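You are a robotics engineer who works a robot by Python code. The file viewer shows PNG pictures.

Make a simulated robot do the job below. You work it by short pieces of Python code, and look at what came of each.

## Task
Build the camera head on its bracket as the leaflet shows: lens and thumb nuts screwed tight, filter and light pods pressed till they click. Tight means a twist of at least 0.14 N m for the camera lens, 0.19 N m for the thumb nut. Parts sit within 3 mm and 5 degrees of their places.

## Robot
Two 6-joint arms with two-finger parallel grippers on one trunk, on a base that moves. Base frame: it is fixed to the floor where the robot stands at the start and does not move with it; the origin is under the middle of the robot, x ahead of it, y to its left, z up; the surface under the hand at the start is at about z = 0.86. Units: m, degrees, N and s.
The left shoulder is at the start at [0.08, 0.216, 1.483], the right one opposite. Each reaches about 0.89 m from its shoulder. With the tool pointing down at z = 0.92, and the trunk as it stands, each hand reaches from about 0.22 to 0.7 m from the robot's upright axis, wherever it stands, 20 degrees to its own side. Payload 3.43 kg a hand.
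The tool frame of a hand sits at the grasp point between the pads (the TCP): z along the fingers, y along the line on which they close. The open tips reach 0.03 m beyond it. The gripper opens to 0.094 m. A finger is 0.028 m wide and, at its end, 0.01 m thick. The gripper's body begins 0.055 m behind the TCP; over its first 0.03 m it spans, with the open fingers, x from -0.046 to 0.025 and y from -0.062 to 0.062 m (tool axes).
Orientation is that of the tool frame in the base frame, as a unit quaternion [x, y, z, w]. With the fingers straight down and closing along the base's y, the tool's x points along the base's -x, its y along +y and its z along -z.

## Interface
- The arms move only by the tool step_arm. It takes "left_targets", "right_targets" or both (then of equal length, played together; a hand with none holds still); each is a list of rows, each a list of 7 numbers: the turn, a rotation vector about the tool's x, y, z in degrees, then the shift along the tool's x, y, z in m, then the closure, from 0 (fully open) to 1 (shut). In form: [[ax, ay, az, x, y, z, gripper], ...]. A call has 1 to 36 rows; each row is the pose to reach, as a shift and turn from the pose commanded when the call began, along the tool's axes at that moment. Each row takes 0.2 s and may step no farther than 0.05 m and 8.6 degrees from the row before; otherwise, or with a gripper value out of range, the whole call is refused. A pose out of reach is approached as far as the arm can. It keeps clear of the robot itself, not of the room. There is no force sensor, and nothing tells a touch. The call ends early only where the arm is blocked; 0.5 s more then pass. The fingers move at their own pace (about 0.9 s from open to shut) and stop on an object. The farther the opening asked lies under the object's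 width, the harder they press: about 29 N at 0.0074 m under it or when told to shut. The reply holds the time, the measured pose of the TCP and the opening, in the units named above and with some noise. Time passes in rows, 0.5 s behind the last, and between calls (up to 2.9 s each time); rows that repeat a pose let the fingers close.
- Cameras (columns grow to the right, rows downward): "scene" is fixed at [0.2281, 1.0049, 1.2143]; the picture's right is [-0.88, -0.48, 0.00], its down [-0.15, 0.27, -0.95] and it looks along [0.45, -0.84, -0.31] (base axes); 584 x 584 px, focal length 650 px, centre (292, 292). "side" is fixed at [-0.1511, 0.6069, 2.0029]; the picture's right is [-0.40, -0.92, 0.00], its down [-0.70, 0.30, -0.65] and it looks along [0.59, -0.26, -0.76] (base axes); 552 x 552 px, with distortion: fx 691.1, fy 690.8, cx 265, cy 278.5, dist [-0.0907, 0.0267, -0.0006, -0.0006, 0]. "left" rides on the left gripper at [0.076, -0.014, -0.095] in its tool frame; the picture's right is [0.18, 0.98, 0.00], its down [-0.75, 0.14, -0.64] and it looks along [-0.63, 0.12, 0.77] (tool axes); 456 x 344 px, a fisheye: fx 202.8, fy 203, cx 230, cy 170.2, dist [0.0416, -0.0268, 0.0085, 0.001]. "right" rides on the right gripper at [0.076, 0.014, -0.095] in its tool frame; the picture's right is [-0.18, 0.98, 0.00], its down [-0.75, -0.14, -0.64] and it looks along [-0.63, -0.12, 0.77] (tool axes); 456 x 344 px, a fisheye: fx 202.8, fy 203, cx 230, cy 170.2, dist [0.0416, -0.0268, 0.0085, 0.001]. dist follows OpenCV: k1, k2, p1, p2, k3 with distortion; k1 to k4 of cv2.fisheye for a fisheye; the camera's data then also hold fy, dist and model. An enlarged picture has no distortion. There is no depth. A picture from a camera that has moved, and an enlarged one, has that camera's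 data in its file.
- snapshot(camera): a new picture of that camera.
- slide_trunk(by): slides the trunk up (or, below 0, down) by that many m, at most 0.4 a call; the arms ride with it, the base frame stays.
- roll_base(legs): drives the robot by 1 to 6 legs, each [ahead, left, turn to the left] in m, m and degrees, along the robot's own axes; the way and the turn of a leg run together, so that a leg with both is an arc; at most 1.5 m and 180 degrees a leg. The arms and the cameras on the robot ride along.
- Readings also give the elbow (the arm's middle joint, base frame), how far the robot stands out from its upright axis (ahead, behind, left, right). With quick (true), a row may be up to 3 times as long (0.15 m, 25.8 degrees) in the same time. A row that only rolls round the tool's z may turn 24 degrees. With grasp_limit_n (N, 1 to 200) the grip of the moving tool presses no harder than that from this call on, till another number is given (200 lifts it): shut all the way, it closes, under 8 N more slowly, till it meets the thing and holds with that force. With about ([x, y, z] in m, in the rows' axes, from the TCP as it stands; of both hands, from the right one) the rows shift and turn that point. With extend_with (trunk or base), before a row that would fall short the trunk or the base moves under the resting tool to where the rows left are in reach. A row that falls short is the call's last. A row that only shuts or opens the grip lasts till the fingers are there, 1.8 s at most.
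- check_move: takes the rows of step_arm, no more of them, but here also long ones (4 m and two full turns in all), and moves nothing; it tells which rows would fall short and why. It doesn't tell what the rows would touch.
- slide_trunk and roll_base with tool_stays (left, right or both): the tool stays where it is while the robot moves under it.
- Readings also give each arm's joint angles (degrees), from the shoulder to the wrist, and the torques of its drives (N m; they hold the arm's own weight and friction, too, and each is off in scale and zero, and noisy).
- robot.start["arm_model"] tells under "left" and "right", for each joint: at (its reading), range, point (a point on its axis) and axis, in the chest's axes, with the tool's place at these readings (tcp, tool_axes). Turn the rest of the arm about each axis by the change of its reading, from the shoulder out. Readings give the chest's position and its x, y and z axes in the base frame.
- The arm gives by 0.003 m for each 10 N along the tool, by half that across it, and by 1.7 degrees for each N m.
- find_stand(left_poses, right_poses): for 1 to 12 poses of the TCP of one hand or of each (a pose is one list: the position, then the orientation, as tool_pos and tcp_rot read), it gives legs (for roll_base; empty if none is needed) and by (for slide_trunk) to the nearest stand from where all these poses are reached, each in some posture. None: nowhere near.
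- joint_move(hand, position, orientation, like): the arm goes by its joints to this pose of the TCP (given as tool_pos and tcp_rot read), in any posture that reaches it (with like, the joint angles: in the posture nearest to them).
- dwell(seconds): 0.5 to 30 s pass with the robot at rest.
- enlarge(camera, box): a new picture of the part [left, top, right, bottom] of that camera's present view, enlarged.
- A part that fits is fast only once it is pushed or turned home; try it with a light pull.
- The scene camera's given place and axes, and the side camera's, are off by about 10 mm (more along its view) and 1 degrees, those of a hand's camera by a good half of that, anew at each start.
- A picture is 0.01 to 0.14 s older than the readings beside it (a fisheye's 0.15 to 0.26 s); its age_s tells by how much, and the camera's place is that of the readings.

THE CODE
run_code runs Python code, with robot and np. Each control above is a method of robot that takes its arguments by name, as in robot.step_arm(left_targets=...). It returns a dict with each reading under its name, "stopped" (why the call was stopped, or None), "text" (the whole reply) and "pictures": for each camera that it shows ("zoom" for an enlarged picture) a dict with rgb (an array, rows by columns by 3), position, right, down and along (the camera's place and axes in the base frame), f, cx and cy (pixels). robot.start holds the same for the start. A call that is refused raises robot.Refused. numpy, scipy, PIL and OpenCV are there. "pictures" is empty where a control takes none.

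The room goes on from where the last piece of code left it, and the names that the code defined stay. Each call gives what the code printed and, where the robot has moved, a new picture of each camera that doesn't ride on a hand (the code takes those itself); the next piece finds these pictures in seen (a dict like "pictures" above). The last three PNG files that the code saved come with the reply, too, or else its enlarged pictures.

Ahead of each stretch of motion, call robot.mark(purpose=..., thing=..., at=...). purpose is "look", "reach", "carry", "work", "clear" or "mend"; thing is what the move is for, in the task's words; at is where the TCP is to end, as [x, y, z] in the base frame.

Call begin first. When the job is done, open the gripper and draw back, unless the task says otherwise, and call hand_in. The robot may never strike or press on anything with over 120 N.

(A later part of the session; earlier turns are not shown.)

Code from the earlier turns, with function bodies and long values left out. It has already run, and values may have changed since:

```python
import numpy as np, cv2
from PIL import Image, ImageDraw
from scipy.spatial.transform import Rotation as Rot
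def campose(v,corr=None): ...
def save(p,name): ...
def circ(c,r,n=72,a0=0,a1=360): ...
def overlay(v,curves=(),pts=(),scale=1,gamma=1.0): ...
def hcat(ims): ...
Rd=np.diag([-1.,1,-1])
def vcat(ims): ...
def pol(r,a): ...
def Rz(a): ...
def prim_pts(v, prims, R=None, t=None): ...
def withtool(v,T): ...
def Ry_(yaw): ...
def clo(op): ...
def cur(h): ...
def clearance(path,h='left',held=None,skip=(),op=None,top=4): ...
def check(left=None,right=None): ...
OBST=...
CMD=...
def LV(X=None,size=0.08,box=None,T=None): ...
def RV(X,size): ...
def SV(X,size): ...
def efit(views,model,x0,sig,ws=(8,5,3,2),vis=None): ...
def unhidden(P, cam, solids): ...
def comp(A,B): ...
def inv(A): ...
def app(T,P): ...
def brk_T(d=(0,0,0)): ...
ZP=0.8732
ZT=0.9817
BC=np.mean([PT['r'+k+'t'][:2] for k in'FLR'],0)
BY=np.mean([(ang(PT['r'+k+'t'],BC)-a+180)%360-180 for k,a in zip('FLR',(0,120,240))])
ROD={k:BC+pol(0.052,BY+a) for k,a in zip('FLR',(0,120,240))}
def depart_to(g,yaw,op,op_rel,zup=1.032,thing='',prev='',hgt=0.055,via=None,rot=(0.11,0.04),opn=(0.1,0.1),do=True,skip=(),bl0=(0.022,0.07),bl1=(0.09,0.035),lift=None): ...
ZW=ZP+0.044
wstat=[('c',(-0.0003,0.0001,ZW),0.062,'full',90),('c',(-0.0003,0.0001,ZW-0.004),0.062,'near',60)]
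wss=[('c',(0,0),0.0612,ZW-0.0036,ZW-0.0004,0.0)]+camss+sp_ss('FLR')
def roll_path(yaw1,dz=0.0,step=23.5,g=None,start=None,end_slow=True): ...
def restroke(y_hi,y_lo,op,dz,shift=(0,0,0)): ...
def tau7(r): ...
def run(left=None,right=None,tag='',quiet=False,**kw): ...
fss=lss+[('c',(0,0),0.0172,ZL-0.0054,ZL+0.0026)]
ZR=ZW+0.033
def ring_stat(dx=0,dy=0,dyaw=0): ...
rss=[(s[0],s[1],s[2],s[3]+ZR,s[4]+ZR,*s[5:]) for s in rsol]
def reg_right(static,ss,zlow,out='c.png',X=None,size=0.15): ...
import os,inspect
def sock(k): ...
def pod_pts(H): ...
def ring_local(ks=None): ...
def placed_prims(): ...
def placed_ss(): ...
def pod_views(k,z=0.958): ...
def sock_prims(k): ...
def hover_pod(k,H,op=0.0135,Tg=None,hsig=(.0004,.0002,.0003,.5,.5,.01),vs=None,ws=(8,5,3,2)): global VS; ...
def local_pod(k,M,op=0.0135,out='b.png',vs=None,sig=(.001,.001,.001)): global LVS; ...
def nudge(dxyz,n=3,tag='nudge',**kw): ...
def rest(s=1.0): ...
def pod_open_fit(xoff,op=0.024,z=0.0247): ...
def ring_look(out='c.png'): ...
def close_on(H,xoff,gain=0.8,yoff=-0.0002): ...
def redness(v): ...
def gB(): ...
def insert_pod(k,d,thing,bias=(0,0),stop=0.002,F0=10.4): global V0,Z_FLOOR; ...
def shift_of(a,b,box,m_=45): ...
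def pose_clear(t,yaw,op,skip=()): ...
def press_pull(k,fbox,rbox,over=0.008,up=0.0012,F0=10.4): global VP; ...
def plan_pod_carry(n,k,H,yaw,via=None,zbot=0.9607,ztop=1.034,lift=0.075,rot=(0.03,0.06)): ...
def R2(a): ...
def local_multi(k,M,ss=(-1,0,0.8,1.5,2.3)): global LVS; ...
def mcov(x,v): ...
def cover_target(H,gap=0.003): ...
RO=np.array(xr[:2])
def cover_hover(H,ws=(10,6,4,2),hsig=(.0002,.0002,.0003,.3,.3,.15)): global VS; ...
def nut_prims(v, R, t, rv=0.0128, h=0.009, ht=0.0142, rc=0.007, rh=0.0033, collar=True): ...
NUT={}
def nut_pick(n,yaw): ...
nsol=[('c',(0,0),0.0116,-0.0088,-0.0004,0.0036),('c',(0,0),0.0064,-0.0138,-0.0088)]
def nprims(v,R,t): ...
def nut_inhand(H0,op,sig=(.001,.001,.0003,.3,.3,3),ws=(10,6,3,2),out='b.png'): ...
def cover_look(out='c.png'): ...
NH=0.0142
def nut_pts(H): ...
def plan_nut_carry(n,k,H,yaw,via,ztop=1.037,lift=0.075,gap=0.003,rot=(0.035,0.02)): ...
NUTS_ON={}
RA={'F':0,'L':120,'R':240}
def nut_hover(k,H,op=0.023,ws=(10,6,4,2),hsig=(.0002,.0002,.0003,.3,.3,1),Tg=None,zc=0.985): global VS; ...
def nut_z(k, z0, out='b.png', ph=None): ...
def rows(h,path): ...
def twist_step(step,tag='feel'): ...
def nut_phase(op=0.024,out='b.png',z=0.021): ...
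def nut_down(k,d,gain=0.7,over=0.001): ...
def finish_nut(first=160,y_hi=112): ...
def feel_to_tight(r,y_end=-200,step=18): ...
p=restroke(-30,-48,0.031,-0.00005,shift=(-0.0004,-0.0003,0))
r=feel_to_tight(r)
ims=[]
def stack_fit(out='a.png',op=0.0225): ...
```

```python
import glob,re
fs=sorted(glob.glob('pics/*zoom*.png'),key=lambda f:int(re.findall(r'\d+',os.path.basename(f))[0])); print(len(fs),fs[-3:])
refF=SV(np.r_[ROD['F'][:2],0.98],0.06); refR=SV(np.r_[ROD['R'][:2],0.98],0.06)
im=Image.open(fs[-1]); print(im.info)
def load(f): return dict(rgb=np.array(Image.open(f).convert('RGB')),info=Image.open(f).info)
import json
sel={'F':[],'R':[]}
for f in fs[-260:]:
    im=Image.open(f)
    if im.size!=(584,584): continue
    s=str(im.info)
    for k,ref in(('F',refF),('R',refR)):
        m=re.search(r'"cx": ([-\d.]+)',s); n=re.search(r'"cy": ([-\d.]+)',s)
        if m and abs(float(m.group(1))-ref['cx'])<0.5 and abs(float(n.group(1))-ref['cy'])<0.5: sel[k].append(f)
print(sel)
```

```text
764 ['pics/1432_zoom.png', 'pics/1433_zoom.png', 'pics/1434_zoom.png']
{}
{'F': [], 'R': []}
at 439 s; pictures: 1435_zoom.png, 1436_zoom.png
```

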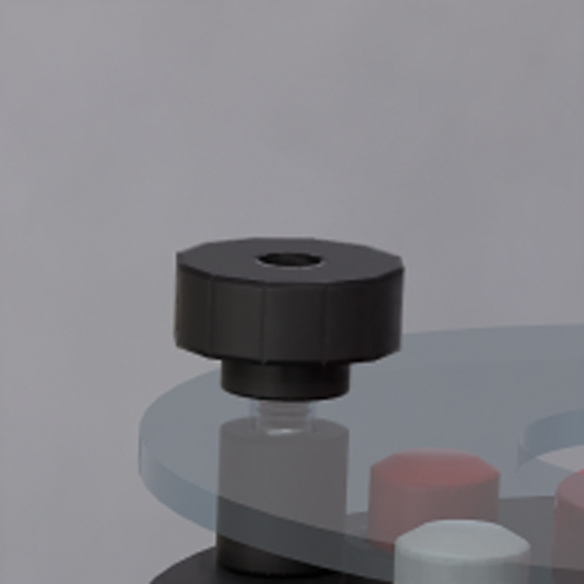

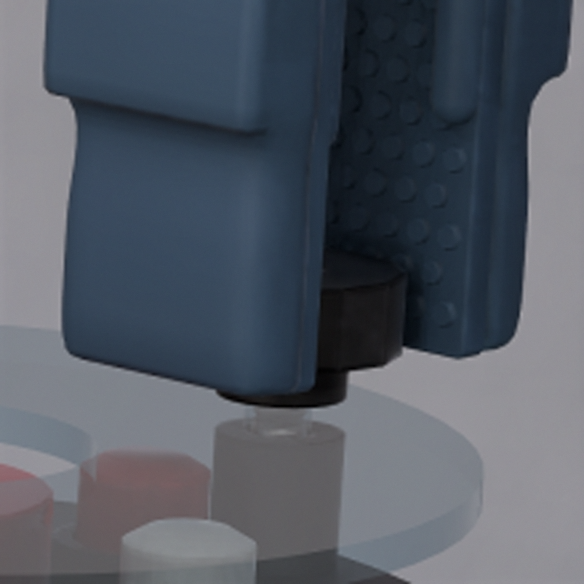

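```python
def ncc(a,b): a=a-a.mean(); b=b-b.mean(); return float((a*b).sum()/np.sqrt((a*a).sum()*(b*b).sum()+1e-9))
for k,ref,box,cb,sb,pb in(('F',refF,(130,440,584,584),(130,470,215,545),(215,415,355,470),(365,440,505,500)),('R',refR,(0,440,500,584),(400,490,495,565),(208,412,350,470),(75,440,205,500))):
    print(k)
    for f in fs[-260:]:
        im=Image.open(f)
        if im.size!=(584,584): continue
        a=np.array(im.convert('RGB')); x0,y0,x1,y1=box
        c=ncc(a[y0:y1,x0:x1].astype(float),np.asarray(ref['rgb'])[y0:y1,x0:x1].astype(float))
        if c>0.93:
            v=dict(rgb=a); print(' ',os.path.basename(f),round(c,3),'cover edge',shift_of(ref,v,cb,12)[0],'sleeve',shift_of(ref,v,sb,12)[0],'pod',shift_of(ref,v,pb,12)[0])
```

```text
F
  1214_zoom.png 0.985 cover edge [ 0.8 -0.1] sleeve [0.9 0.6] pod [1.  1.5]
  1220_zoom.png 0.984 cover edge [-0.1 -0.7] sleeve [0.9 0.6] pod [1.  1.4]
  1225_zoom.png 0.986 cover edge [ 0.5 -0.5] sleeve [0.4 0.8] pod [0.6 1.3]
  1236_zoom.png 0.985 cover edge [ 0.5 -0.5] sleeve [0.4 0.7] pod [0.5 1.2]
  1243_zoom.png 0.991 cover edge [ 0.4 -0.4] sleeve [0.8 0.1] pod [ 0.9 -0. ]
  1249_zoom.png 0.99 cover edge [ 0.5 -0.5] sleeve [0.9 0. ] pod [ 0.8 -0.2]
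  1256_zoom.png 0.987 cover edge [-1.2  1.3] sleeve [ 0.3 -0.1] pod [ 0.6 -0.3]
  1260_zoom.png 0.987 cover edge [-1.2  1.3] sleeve [ 0.3 -0.1] pod [ 0.6 -0.3]
  1434_zoom.png 0.999 cover edge [-0.2 -0. ] sleeve [-0. -0.] pod [-0.  0.]
R
  1327_zoom.png 0.988 cover edge [-0.1 -4.1] sleeve [ 0.4 -0.4] pod [ 0.4 -1.1]
  1335_zoom.png 0.989 cover edge [-0.2 -4.2] sleeve [ 0.5 -0.6] pod [ 0.4 -0.8]
  1341_zoom.png 0.988 cover edge [-0.2 -4.2] sleeve [ 0.5 -0.6] pod [ 0.4 -0.9]
  1347_zoom.png 0.988 cover edge [-0.2 -4.2] sleeve [ 0.5 -0.6] pod [ 0.4 -1. ]
  1374_zoom.png 0.992 cover edge [-0.  -2.9] sleeve [ 0.4 -0.6] pod [ 0.3 -1. ]
  1408_zoom.png 0.999 cover edge [ 0. -0.] sleeve [-0. -0.] pod [-0. -0.]
at 439 s; pictures: none, as the robot has not moved
```

```python
for i in range(2):
    r=twist_step(6.5); nut_phase(op=0.023,out='c.png')
    if tau7(r)<-0.47: break
zn=nut_z('R',0.9833)
OBST['nutR']=(*ROD['R'][:2],0.013,0.9835)
yaw=6.6-60; g,tt=nut_pick('nN',yaw)
kw=dict(thing='thumb nut',prev='thumb nut',skip=('nutR','rodR'),bl0=(0.016,0.05),zup=1.035,rot=(0.05,0.03),opn=(0.1,0.1),via=[0.535,0.06,1.03])
p=depart_to(g,yaw,0.034,0.031,do=False,**kw)
print(clearance(p,skip=('nutR','rodR','coverset'),top=8),check(p))
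for q in p: print(q[1].round(4),round(q[2],1),round(0.094*(1-q[3]),4))
```

```text
yaw -210.5 tau7 -0.47 lag 0.59 open 0.0224 tau [-0.29, 16.8, -0.48, 11.15, -0.34, 0.91, -0.47]
   nut phase in hand 8.4 (15 = flats) [ 0.45 -0.25 21.82] 0.84 0.23
yaw -217.0 tau7 -0.46 lag 0.89 open 0.0225 tau [0.06, 17.75, -0.5, 10.46, -0.79, 0.88, -0.46]
   nut phase in hand 8.0 (15 = flats) [ 0.4  -0.22 21.76] 0.87 0.34
nut top 983.16  foot over cover -0.24  lateral -0.17 0.65 [37]
30 [('hand:nN', np.float64(4.0), 26), ('hand:coverset', np.float64(5.3), 0), ('hand:p4', np.float64(9.3), 0), ('hand:slR', np.float64(12.2), 0), ('hand:lens', np.float64(12.9), 0)] j4 min 67 j6 min -110.6 j7 -166..-81
[('hand:nN', np.float64(4.0), 26), ('hand:slR', np.float64(9.3), 0), ('hand:p4', np.float64(9.3), 0), ('hand:lens', np.float64(18.7), 0), ('hand:p3', np.float64(19.0), 0), ('hand:so4', np.float64(19.3), 0), ('hand:p5', np.float64(19.3), 0), ('hand:rodL', np.float64(19.7), 4)] every row is in reach
[ 0.5549 -0.0692  1.0112] -217.0 0.031
[ 0.5543 -0.0654  1.0265] -217.0 0.031
[ 0.5507 -0.0423  1.0329] -217.0 0.031
[ 0.545  -0.0048  1.0325] -215.1 0.031
[0.5387 0.0358 1.0303] -208.7 0.031
[0.534  0.0671 1.0275] -200.8 0.0311
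[0.5304 0.0911 1.0246] -192.8 0.0313
[0.5273 0.1119 1.0216] -184.9 0.0314
[0.5242 0.1324 1.0183] -176.9 0.0316
[0.5212 0.1529 1.015 ] -169.0 0.0317
[0.5182 0.1733 1.0117] -161.0 0.0319
[0.5151 0.1938 1.0084] -153.1 0.0321
[0.5121 0.2143 1.0051] -145.1 0.0323
[0.509  0.2348 1.0017] -137.2 0.0325
[0.506  0.2553 0.9984] -129.2 0.0328
[0.5029 0.2758 0.9951] -121.3 0.033
[0.4999 0.2962 0.9918] -113.3 0.0331
[0.4968 0.3167 0.9885] -105.4 0.0333
[0.4938 0.3372 0.9852] -97.4 0.0335
[0.4908 0.3577 0.9819] -89.5 0.0336
[0.4877 0.3782 0.9786] -81.5 0.0338
[0.4845 0.4    0.975 ] -73.6 0.0339
[0.4805 0.4268 0.9707] -65.6 0.034
[0.4751 0.463  0.9626] -58.0 0.034
[0.47   0.4973 0.9472] -54.0 0.034
[0.4678 0.5119 0.9259] -53.4 0.034
[0.4678 0.5122 0.9103] -53.4 0.034
[0.4678 0.5122 0.9042] -53.4 0.034
[0.4678 0.5122 0.9023] -53.4 0.034
[0.4678 0.5122 0.9019] -53.4 0.034
at 440 s; pictures: scene, side, c.png, b.png
```

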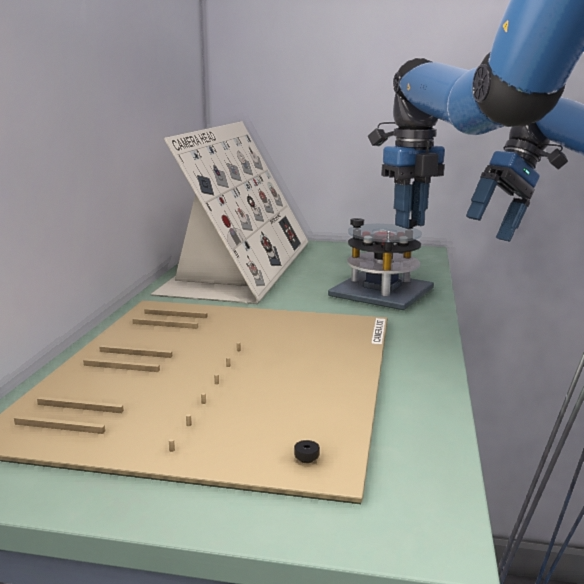

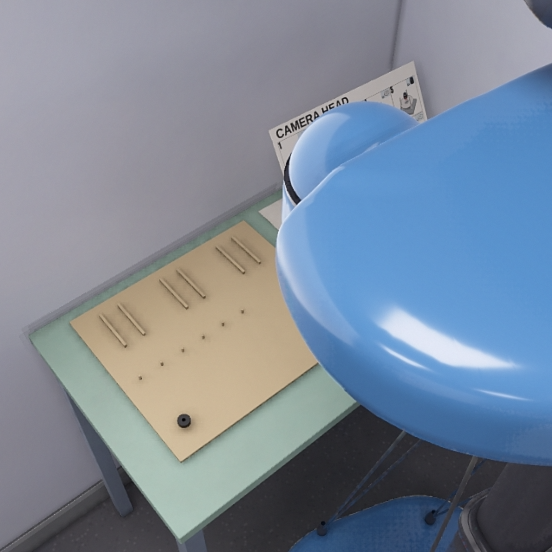

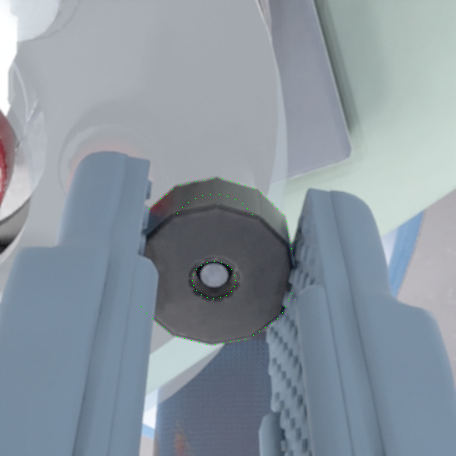

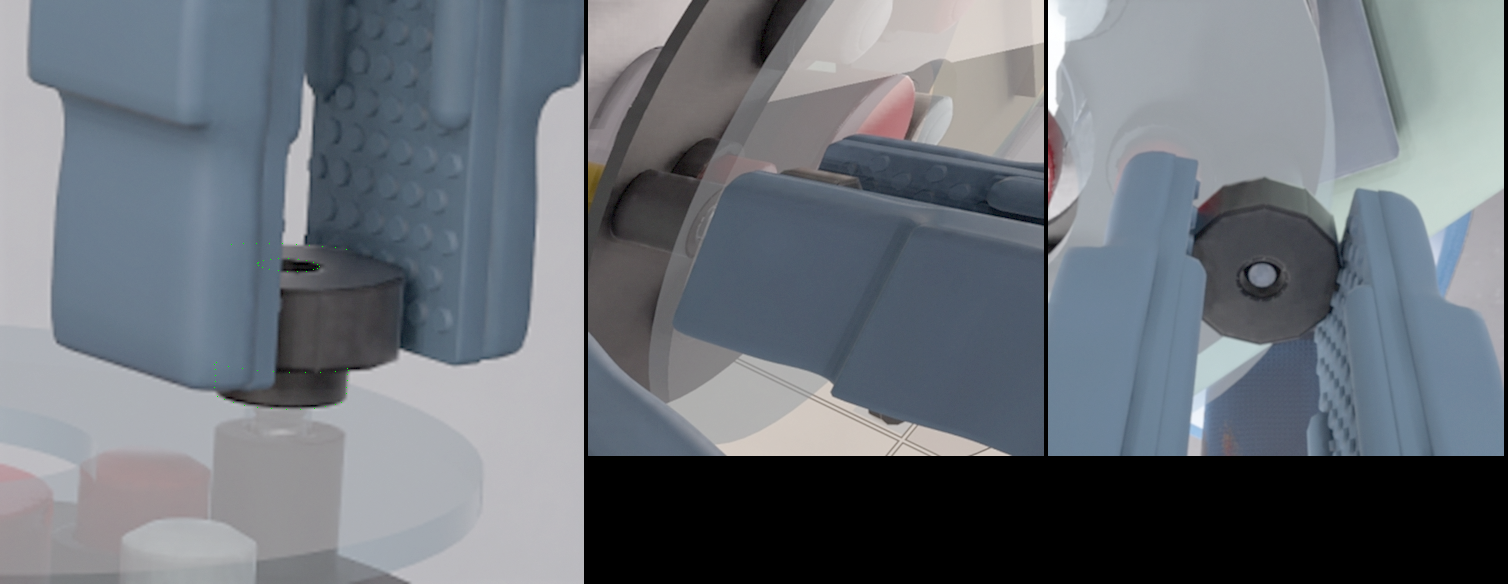

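```python
depart_to(g,yaw,0.034,0.031,**kw); rest(0.5)
Hn=nut_inhand(comp(inv((Ry_(yaw),tt)),(Rz(NUT['nN'][3]),np.r_[NUT['nN'][:2],0.8815])),0.034,sig=(.0015,.0015,.0004,.3,.3,3),ws=(14,10,6,3,2))
save(hcat([overlay(RV(np.r_[BC[:2],0.96],0.14),gamma=0.55),overlay(RV(np.r_[ROD['R'][:2],0.972],0.045),gamma=0.55),overlay(RV(np.r_[ROD['F'][:2],0.972],0.045),gamma=0.55)]),'c.png')
```

```text
30 [('hand:nN', np.float64(4.0), 26), ('hand:coverset', np.float64(5.3), 0), ('hand:p4', np.float64(9.3), 0), ('hand:slR', np.float64(12.2), 0), ('hand:lens', np.float64(12.9), 0)] j4 min 67 j6 min -110.6 j7 -166..-81
[to thumb nut] left t=447.2 n=30 cmd [0.4678 0.5122 0.9019] -53.4 read-cmd mm [ 0.1 -1.2  2.2] deg [-0.05  0.15 -0.35] open 0.0333 q [36.3, -11.2, 0.0, 101.9, -0.1, -90.7, -87.0] tau [-0.28, 4.89, -0.66, 10.84, -0.11, 0.12, -0.11] trunk [-0.836, 0.004]
rest: read-cmd [ 0.1 -1.2  2.5] tau [-0.69, 4.23, -0.6, 10.3, -0.1, 0.03, -0.09] open 0.0333
nut in hand [ 0.47  0.6  21.57] d [ 0.01  0.08 -1.26] flat off -1.2 0.87 0.36 [95]
at 448 s; pictures: scene, side, b.png, c.png
```

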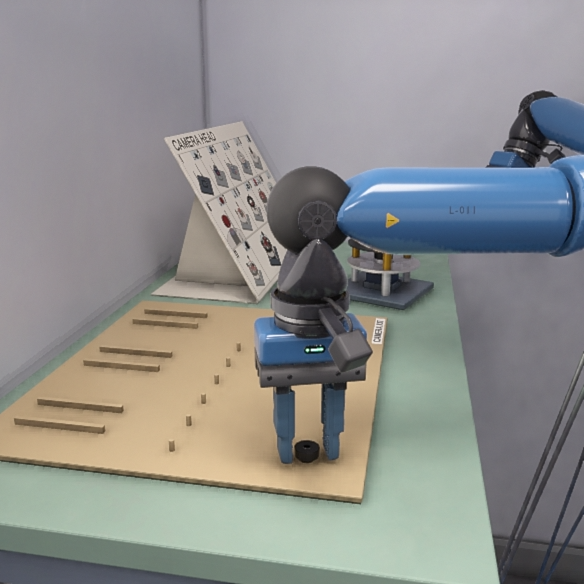

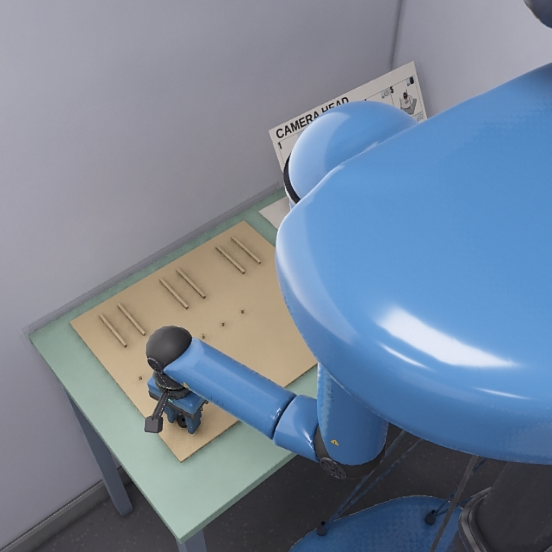

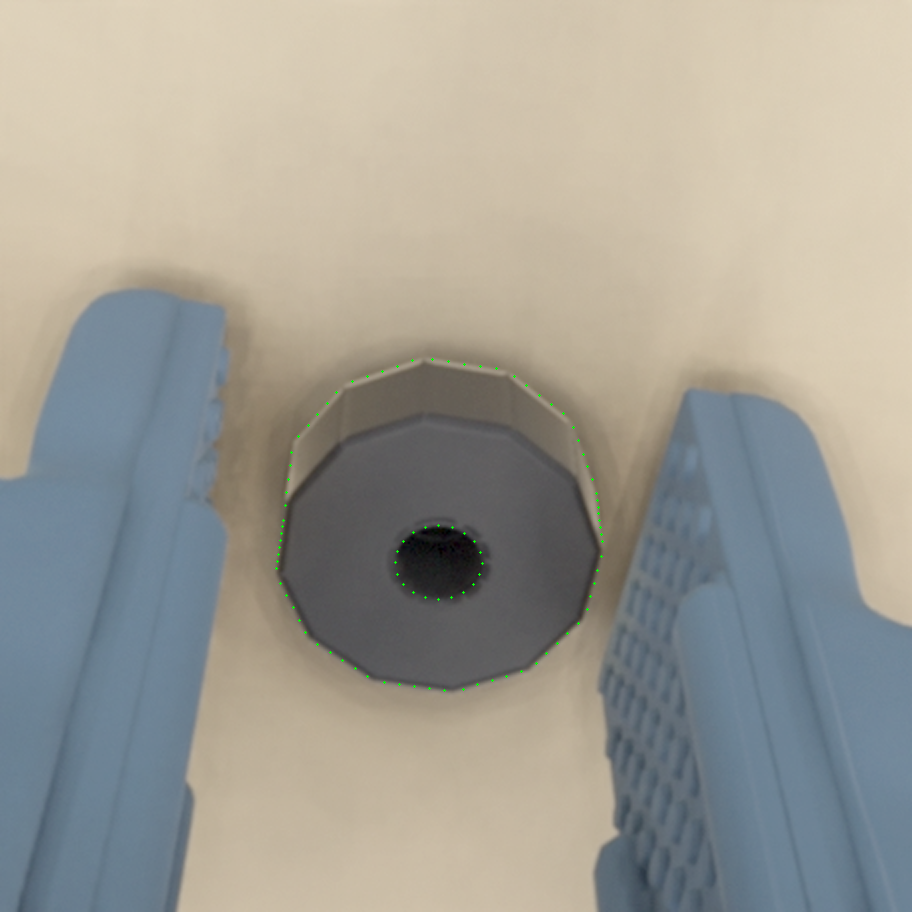

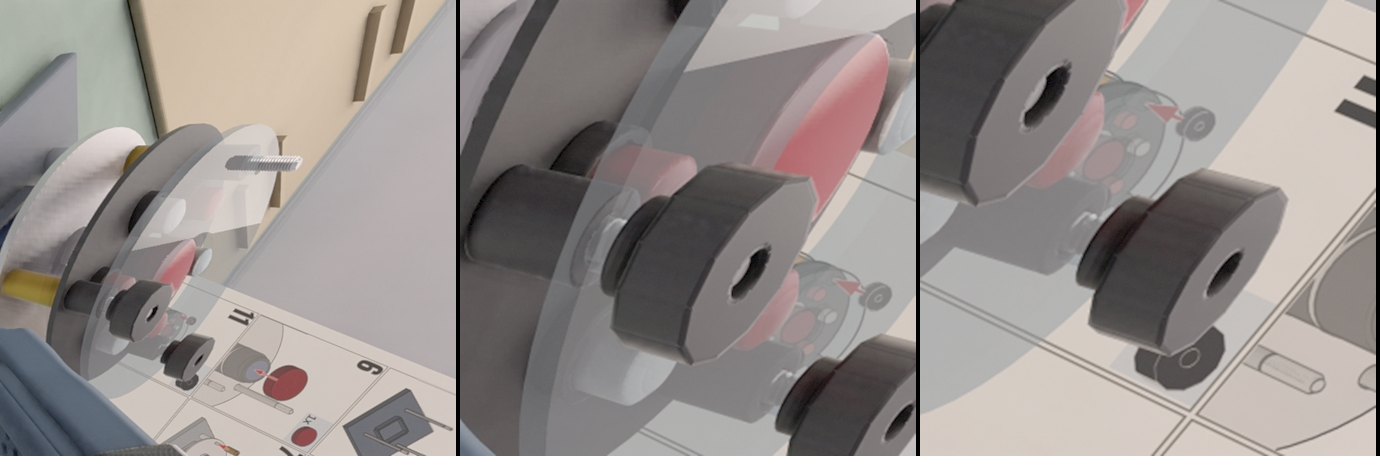

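```python
R,t,y,g_=cur('left'); dd=R@np.array([0.0002,0.0005,0.0002])
run([(R,t+dd,y,clo(0.029)),(R,t+dd,y,1.0)],tag='close')
ph=nut_phase()
Hn=nut_inhand((Rd.T@Rz(ph),np.array([0.0,-0.0002,0.0213])),0.023,sig=(.0008,.0005,.0003,.3,.3,2))
reg_right(wstat+ring_stat(*(Rz(-BY)[:2,:2]@RO),0),rss+fss+placed_ss()+wss+[('c',pol(0.052,RA[kk]),0.012,0.969,0.984) for kk in NUTS_ON],[ZT,0.9692,ZT])
EB=np.array([0.0001,-0.0014,0.0017])
path,tt,cl=plan_nut_carry('nN','L',Hn,118,[0.535,0.17,1.03],ztop=1.033,lift=0.07)
assert cl[0][1]>2.5
robot.mark(purpose='carry',thing='thumb nut',at=(tt-[0,0,0.012]).tolist())
run(path,tag='carry nN'); rest(0.7)
M=nut_hover('L',Hn,hsig=(.0004,.0003,.0004,.4,.4,4))
```

```text
[close] left t=449.1 n=2 cmd [0.4681 0.5127 0.9017] -53.4 read-cmd mm [-1.  -0.6  2.2] deg [0.05 0.1  0.27] open 0.0233 q [36.2, -11.1, 0.0, 101.9, -0.1, -90.8, -86.4] tau [-0.55, 5.09, -0.33, 9.92, -0.09, -0.03, -0.1] trunk [-0.836, 0.004]
   nut phase in hand 17.0 (15 = flats) [-0.35 -0.11 22.95] 0.84 0.57
nut in hand [ 0.77 -0.39 21.44] d [0.08 0.06 0.91] flat off -1.1 0.9 0.21 [72]
right moved [-0.15  0.16  0.2 ] [ 0.21  0.32 -0.08] 0.84 [334, 292]
31 [0.5611 0.0214 1.0186] [('held:rodL', np.float64(2.9), 30), ('hand:rodL', np.float64(11.2), 30), ('held:coverset', np.float64(13.8), 30), ('held:slL', np.float64(17.8), 30), ('held:p2', np.float64(18.6), 30), ('hand:coverset', np.float64(19.4), 30)] every row is in reach j4 min 86 j6 min -112.4 j7 -87..163
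[carry nN] left t=455.7 n=31 cmd [0.5611 0.0214 1.0186] 118.0 read-cmd mm [0.6 0.4 1.5] deg [ 0.    0.   -0.01] open 0.023 q [-42.3, 19.3, 0.0, 86.5, 0.1, -105.8, 163.3] tau [-1.31, 14.09, -0.43, 10.02, -0.09, 0.23, -0.03] trunk [-0.836, 0.004]
rest: read-cmd [0.7 0.1 1.6] tau [-0.74, 13.9, -0.41, 10.27, -0.08, 0.12, -0.07] open 0.023
fit 0.75 0.51 [205, 115, 119, 279, 436, 362] | tool-cmd mm [ 0.22 -0.71  1.51] deg [-0.03  0.06 -0.18] sd [0.12 0.16 0.15] | right [-0.    0.14  0.07] | bracket [0.1 0. ] 0.0
   held in tool [ 0.11 -0.3  22.19] d [ 0.38 -0.4   0.83] | world [561.58  20.75 997.96] tilt [ 0.47 -0.19] yaw 133.11
   nut foot - rod tip [-0.36  1.34  2.07]
at 456 s; pictures: scene, side, b.png, c.png, a.png
```

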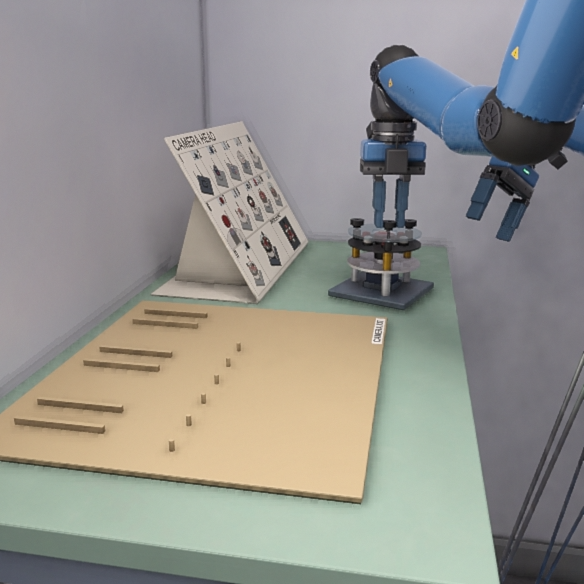

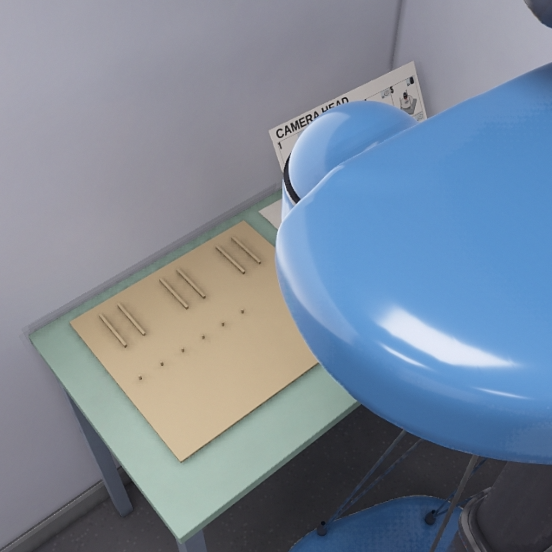

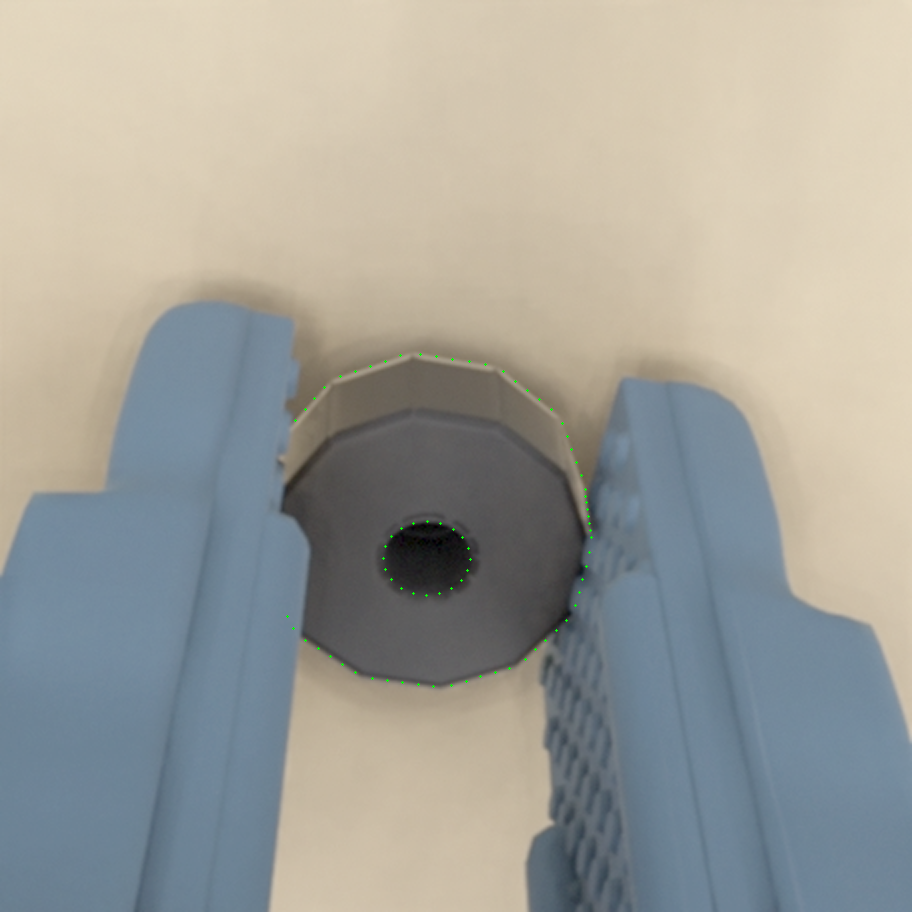

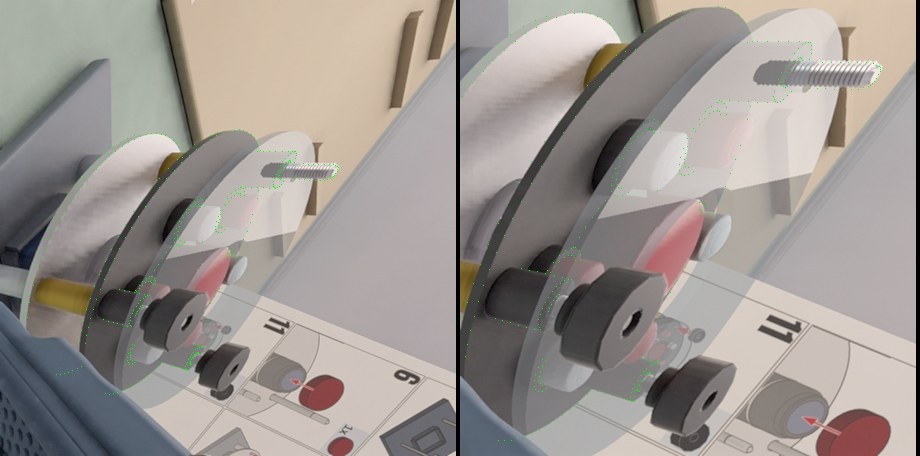

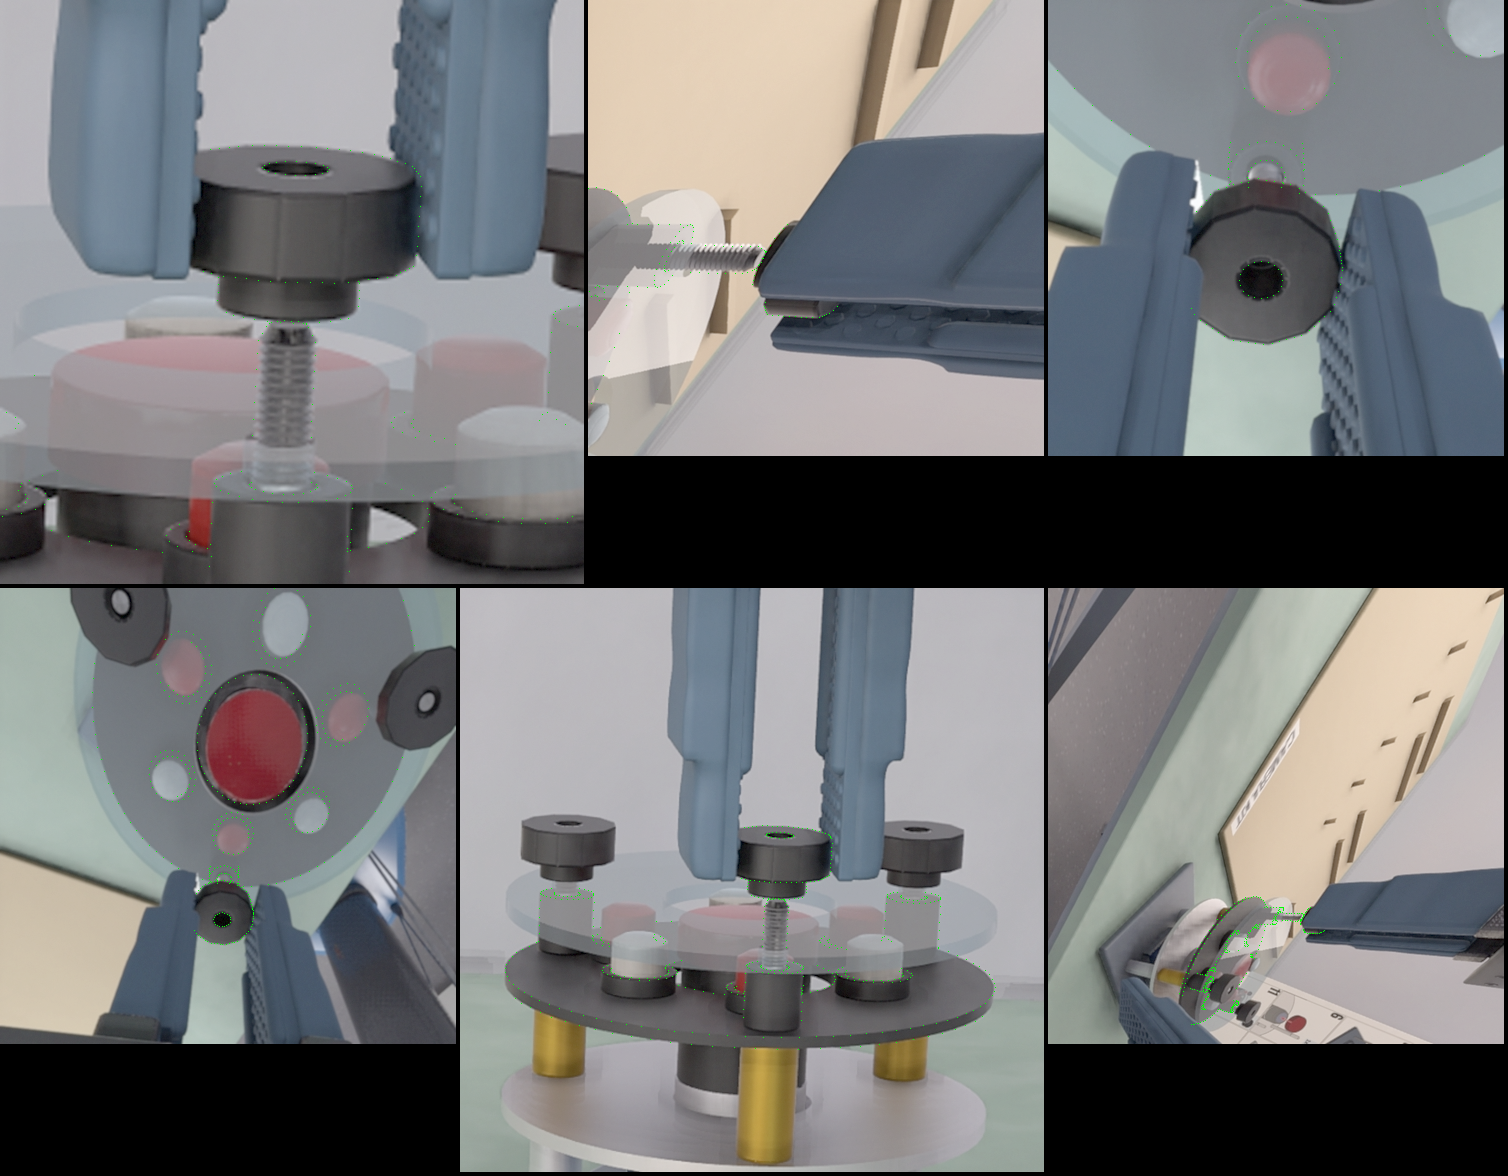

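```python
def local_nut(k,M,op=0.023,out='b.png',d0=(0,0,0)):
    X=np.r_[ROD[k][:2],0.98]; vs=[SV(X,0.045),RV(X,0.035),LV(box=[195,95,260,160])]
    Tt,W,B=M['T'],M['W'],M['B']; p_=pol(0.052,RA[k])
    for v in vs:
        if v['cam']=='left': v.update({kk:a for kk,a in withtool(v,Tt).items() if kk in('position','right','down','along')})
        v['blur']=1.5; v['wscale']=1.5
    sp=[('s',p_,0.0028,0.971,ZT-0.0025,24),('k',p_,0.003,ZT-0.002,0.002,ZT,3),('c',(*p_,0.9696),0.0034,'full',24)]
    NP={id(v):nut_prims(v,*W,rv=0.0125,h=0.0092)+[('s',(0,0),0.007,-0.0137,-0.0098,10),('c',(0,0,-NH),0.007,(-90,90),40),('c',(0,0,-NH),0.007,(90,270),40)] for v in vs}
    def pts(x,v):
        a,b=prim_pts(v,sp,*B); c,d=prim_pts(v,NP[id(v)],W[0],W[1]+x[:3]); return np.vstack([a,c]),np.vstack([b,d])
    def model(x,v):
        i=[id(u) for u in vs].index(id(v)); P,T=pts(x,v); R=campose(v)[0]
        return P+R[:,0]*x[3+2*i]+R[:,1]*x[4+2*i],T
    def vis(x,v):
        Wn=(W[0],W[1]+x[:3]); so=[('g',(Tt[0],Tt[1]+x[:3]),op),('c',B,p_,0.0025,ZP,ZT-0.001)]+[(s[0],Wn,*s[1:]) for s in nsol]
        return unhidden(pts(x,v)[0],campose(v)[1],so)
    x,q=efit(vs,model,np.r_[d0,np.zeros(6)],[.001]*3+[.0005]*6,ws=(8,5,3,2),vis=vis)
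    save(hcat([overlay(v,[model(x,v)[0][v['_vis']]],gamma=0.5) for v in vs]),out)
    d=M['d']+x[:3]; print('local: foot-tip',(d*1000).round(2),'sd',(q['sd'][:3]*1000).round(2),'shifts',(x[3:]*1000).round(2),q['inl'],q['med'],q['n']); return d
d=local_nut('L',M); d=local_nut('L',M,d0=(0.0003,-0.0007,0),out='c.png')
```

```text
local: foot-tip [-0.55  1.44  1.86] sd [0.04 0.07 0.05] shifts [-0.17 -0.25  0.34  0.   -0.01 -0.01] 0.68 0.57 [159, 96, 80]
local: foot-tip [-0.55  1.41  1.86] sd [0.04 0.07 0.05] shifts [-0.17 -0.24  0.36 -0.02 -0.03  0.01] 0.68 0.57 [158, 97, 79]
at 456 s; pictures: b.png, c.png
```

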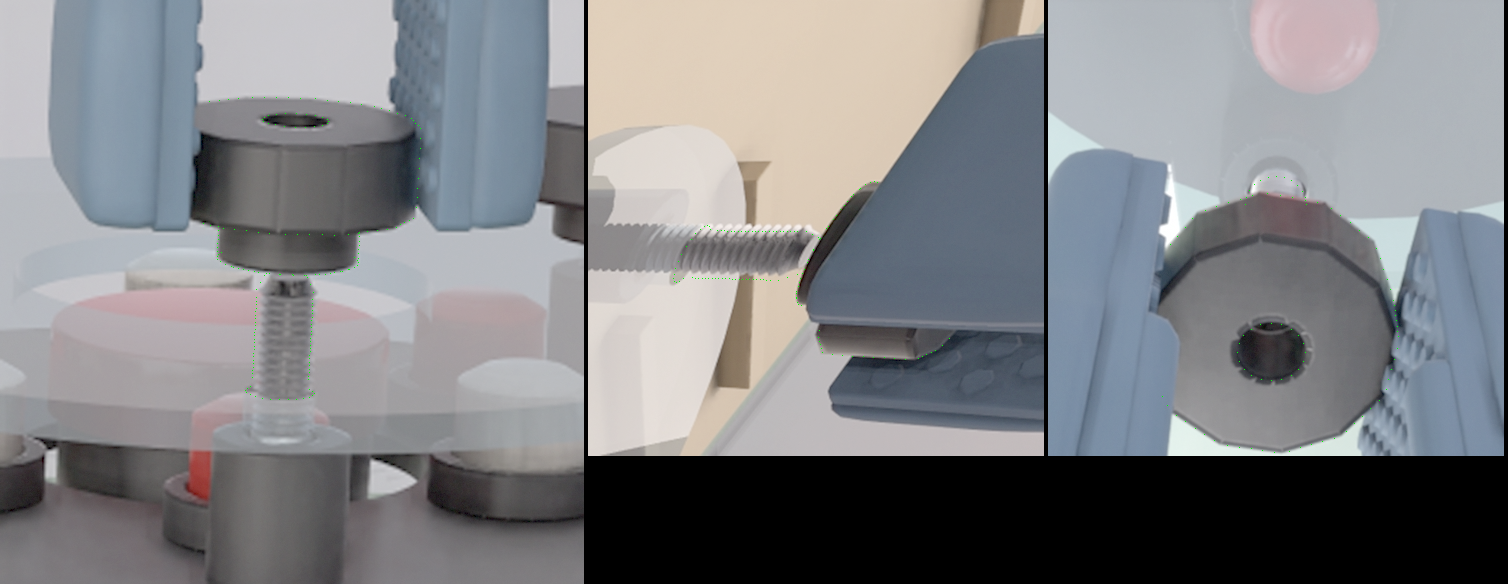

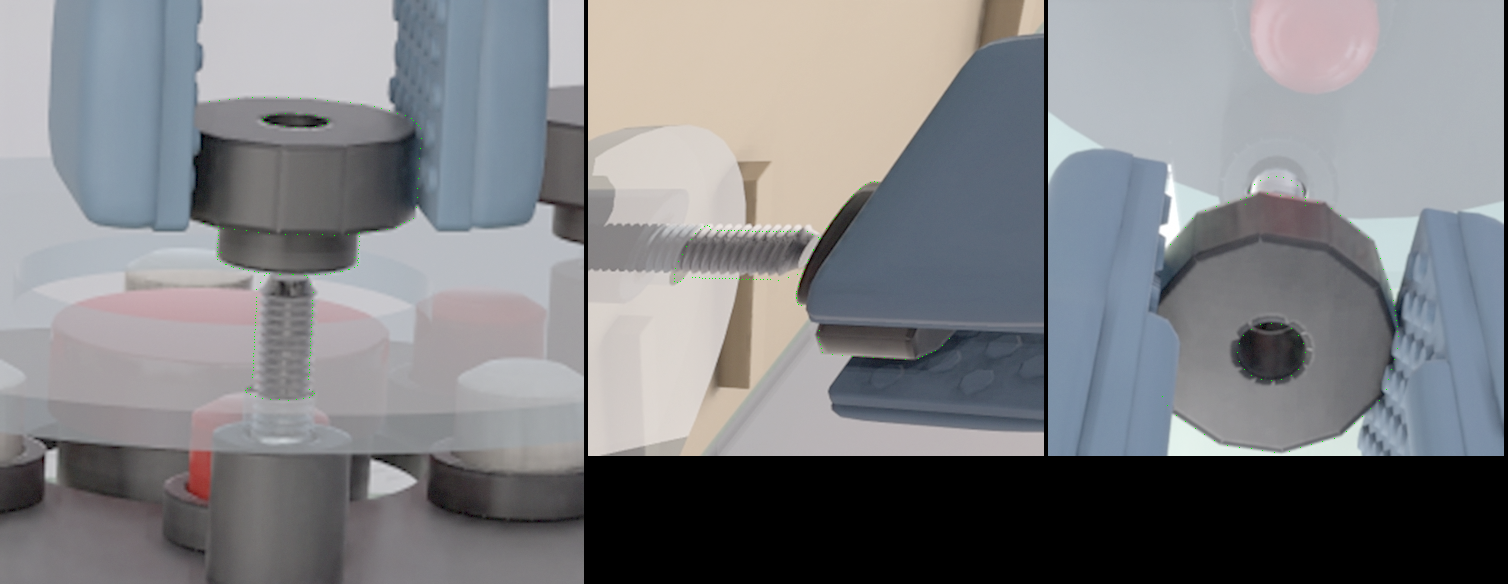

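```python
r=nut_down('L',np.array([-0.0001,0.00075,0.0019]),gain=0.8,over=0.0012); zn=nut_z('L',0.987)
p=roll_path(-197,dz=-0.0007); print(check(p))
```

```text
[nut on] left t=458.3 n=9 cmd [0.5611 0.0208 1.0067] 118.0 read-cmd mm [ 1.  -0.9  2.8] deg [-0.16 -0.04 -0.01] open 0.0226 q [-42.3, 19.0, 0.0, 85.0, 0.1, -103.8, 163.3] tau [-0.73, 10.52, -0.63, 7.01, -0.21, -0.2, -0.05] trunk [-0.836, 0.004]
F 11.1
nut top 986.95  foot over cover 3.55  lateral 0.18 0.77 [56]
every row is in reach
at 458 s; pictures: scene, side, b.png
```

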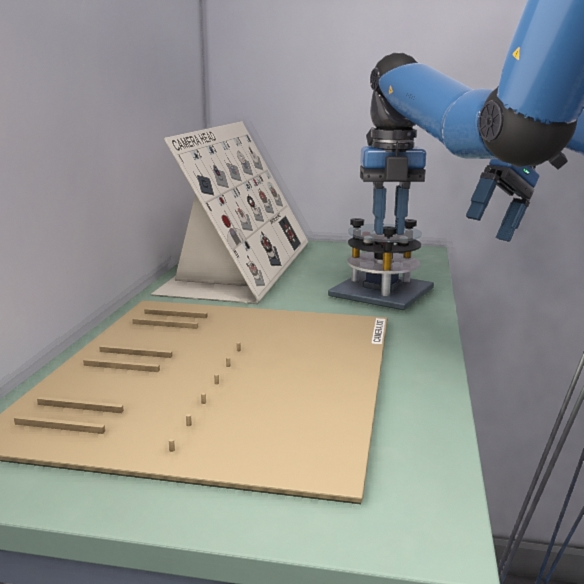

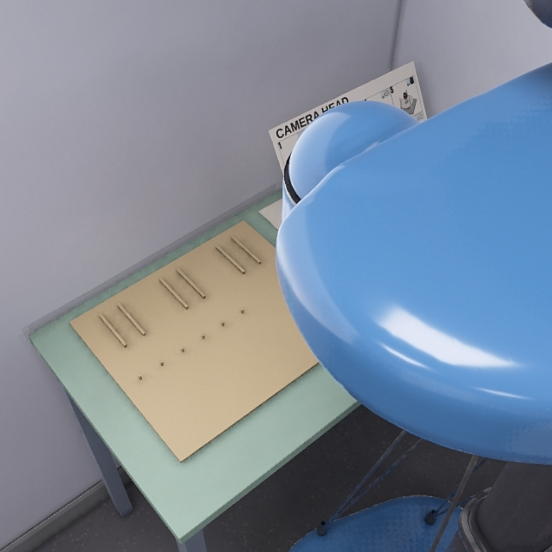

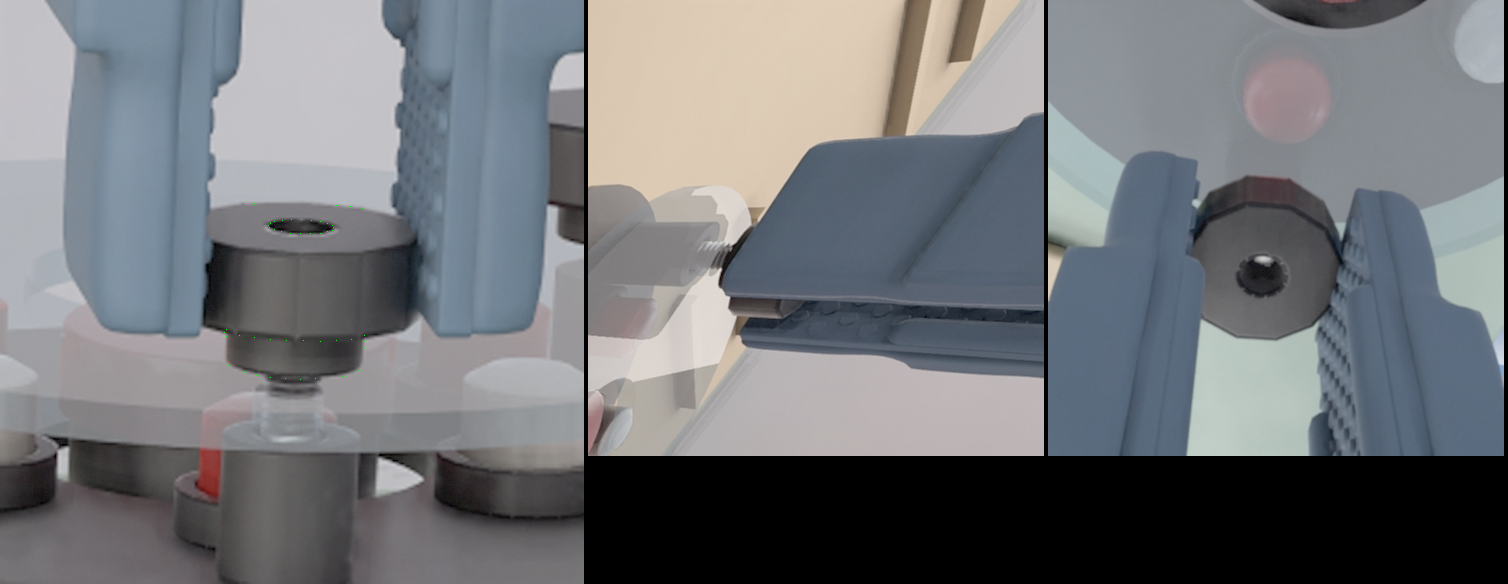

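```python
ph=nut_phase(op=0.023)
Hx=nut_inhand((Rd.T@Rz(ph),np.array([0.0005,-0.0002,0.0217])),0.023,sig=(.001,.0005,.0004,.3,.3,2))
p=roll_path(-197,dz=0.0008)
for ab in([0.0008,0,0],):
    try: print(robot.check_move(left_targets=rows('left',p),about=ab)['text'])
    except Exception as e: print('ERR',e)
```

```text
nut phase in hand 20.4 (15 = flats) [ 0.5  -0.25 22.51] 0.85 0.18
nut in hand [ 0.67 -0.27 22.21] d [0.06 0.04 0.09] flat off -5.3 0.81 0.37 [69]
every row is in reach
at 458 s; pictures: scene, side, b.png
```

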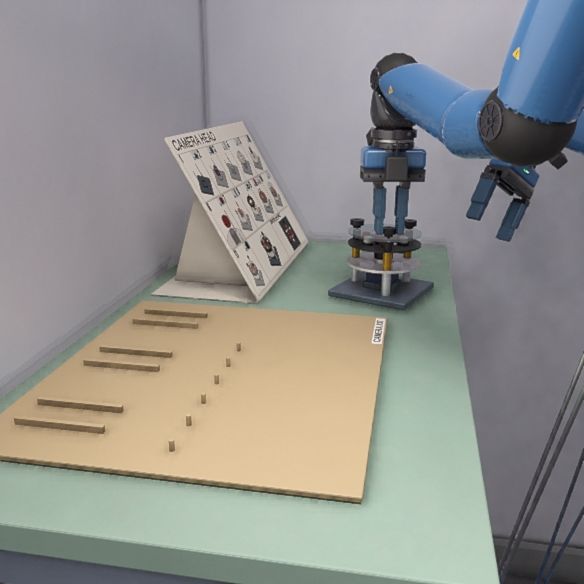

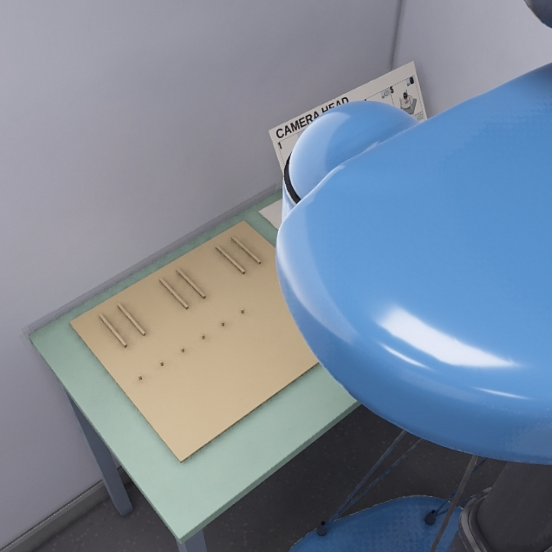

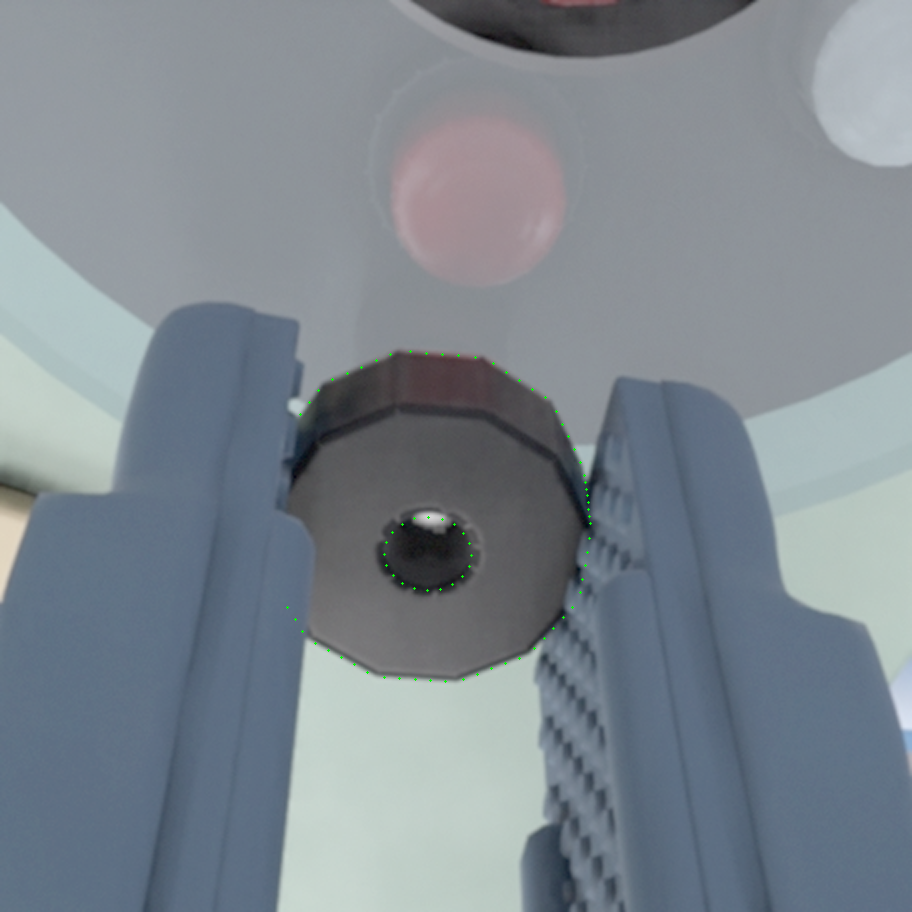

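```python
r=run(p,tag='stroke 1'); zn=nut_z('L',zn-0.00087)
for i in range(2):
    if tau7(r)<-0.28 or zn>0.9867: break
    p=restroke(118,-197,0.031,-0.000875,shift=(0,0,-0.0008 if i==0 else 0))
    r=run(p,tag='stroke'); zn=nut_z('L',zn-0.00087)
nut_phase(out='c.png')
```

```text
[stroke 1] left t=461.7 n=15 cmd [0.5611 0.0208 1.0075] -197.0 read-cmd mm [-0.5 -0.8  0.2] deg [ 0.02  0.11 -0.02] open 0.0225 q [-42.4, 19.1, 0.0, 84.6, 0.1, -103.8, -151.8] tau [1.15, 13.64, -0.55, 10.02, -0.53, 0.44, -0.09] trunk [-0.836, 0.004]
nut top 986.28  foot over cover 2.88  lateral 0.04 0.81 [21]
[stroke] left t=469.5 n=32 cmd [0.5611 0.0208 1.0066] -197.0 read-cmd mm [ 0.6 -1.4  0.9] deg [ 0.1  -0.13 -0.25] open 0.0225 q [-42.4, 19.2, 0.0, 84.4, -0.1, -103.5, -151.8] tau [-0.59, 13.46, -0.4, 10.21, -0.13, 0.27, -0.08] trunk [-0.836, 0.004]
nut top 985.39  foot over cover 1.99  lateral 0.02 0.8 [20]
[stroke] left t=477.5 n=32 cmd [0.5611 0.0208 1.0057] -197.0 read-cmd mm [-0.3 -1.5  0.3] deg [0.13 0.1  0.09] open 0.0225 q [-42.4, 19.2, 0.0, 84.0, 0.0, -103.5, -151.6] tau [-0.77, 13.6, -0.57, 9.82, -0.11, 0.19, -0.09] trunk [-0.836, 0.004]
nut top 984.54  foot over cover 1.14  lateral 0.01 0.9 [20]
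   nut phase in hand 21.8 (15 = flats) [-0.09 -0.18 22.17] 0.87 0.25
at 477 s; pictures: scene, side, b.png, c.png
```

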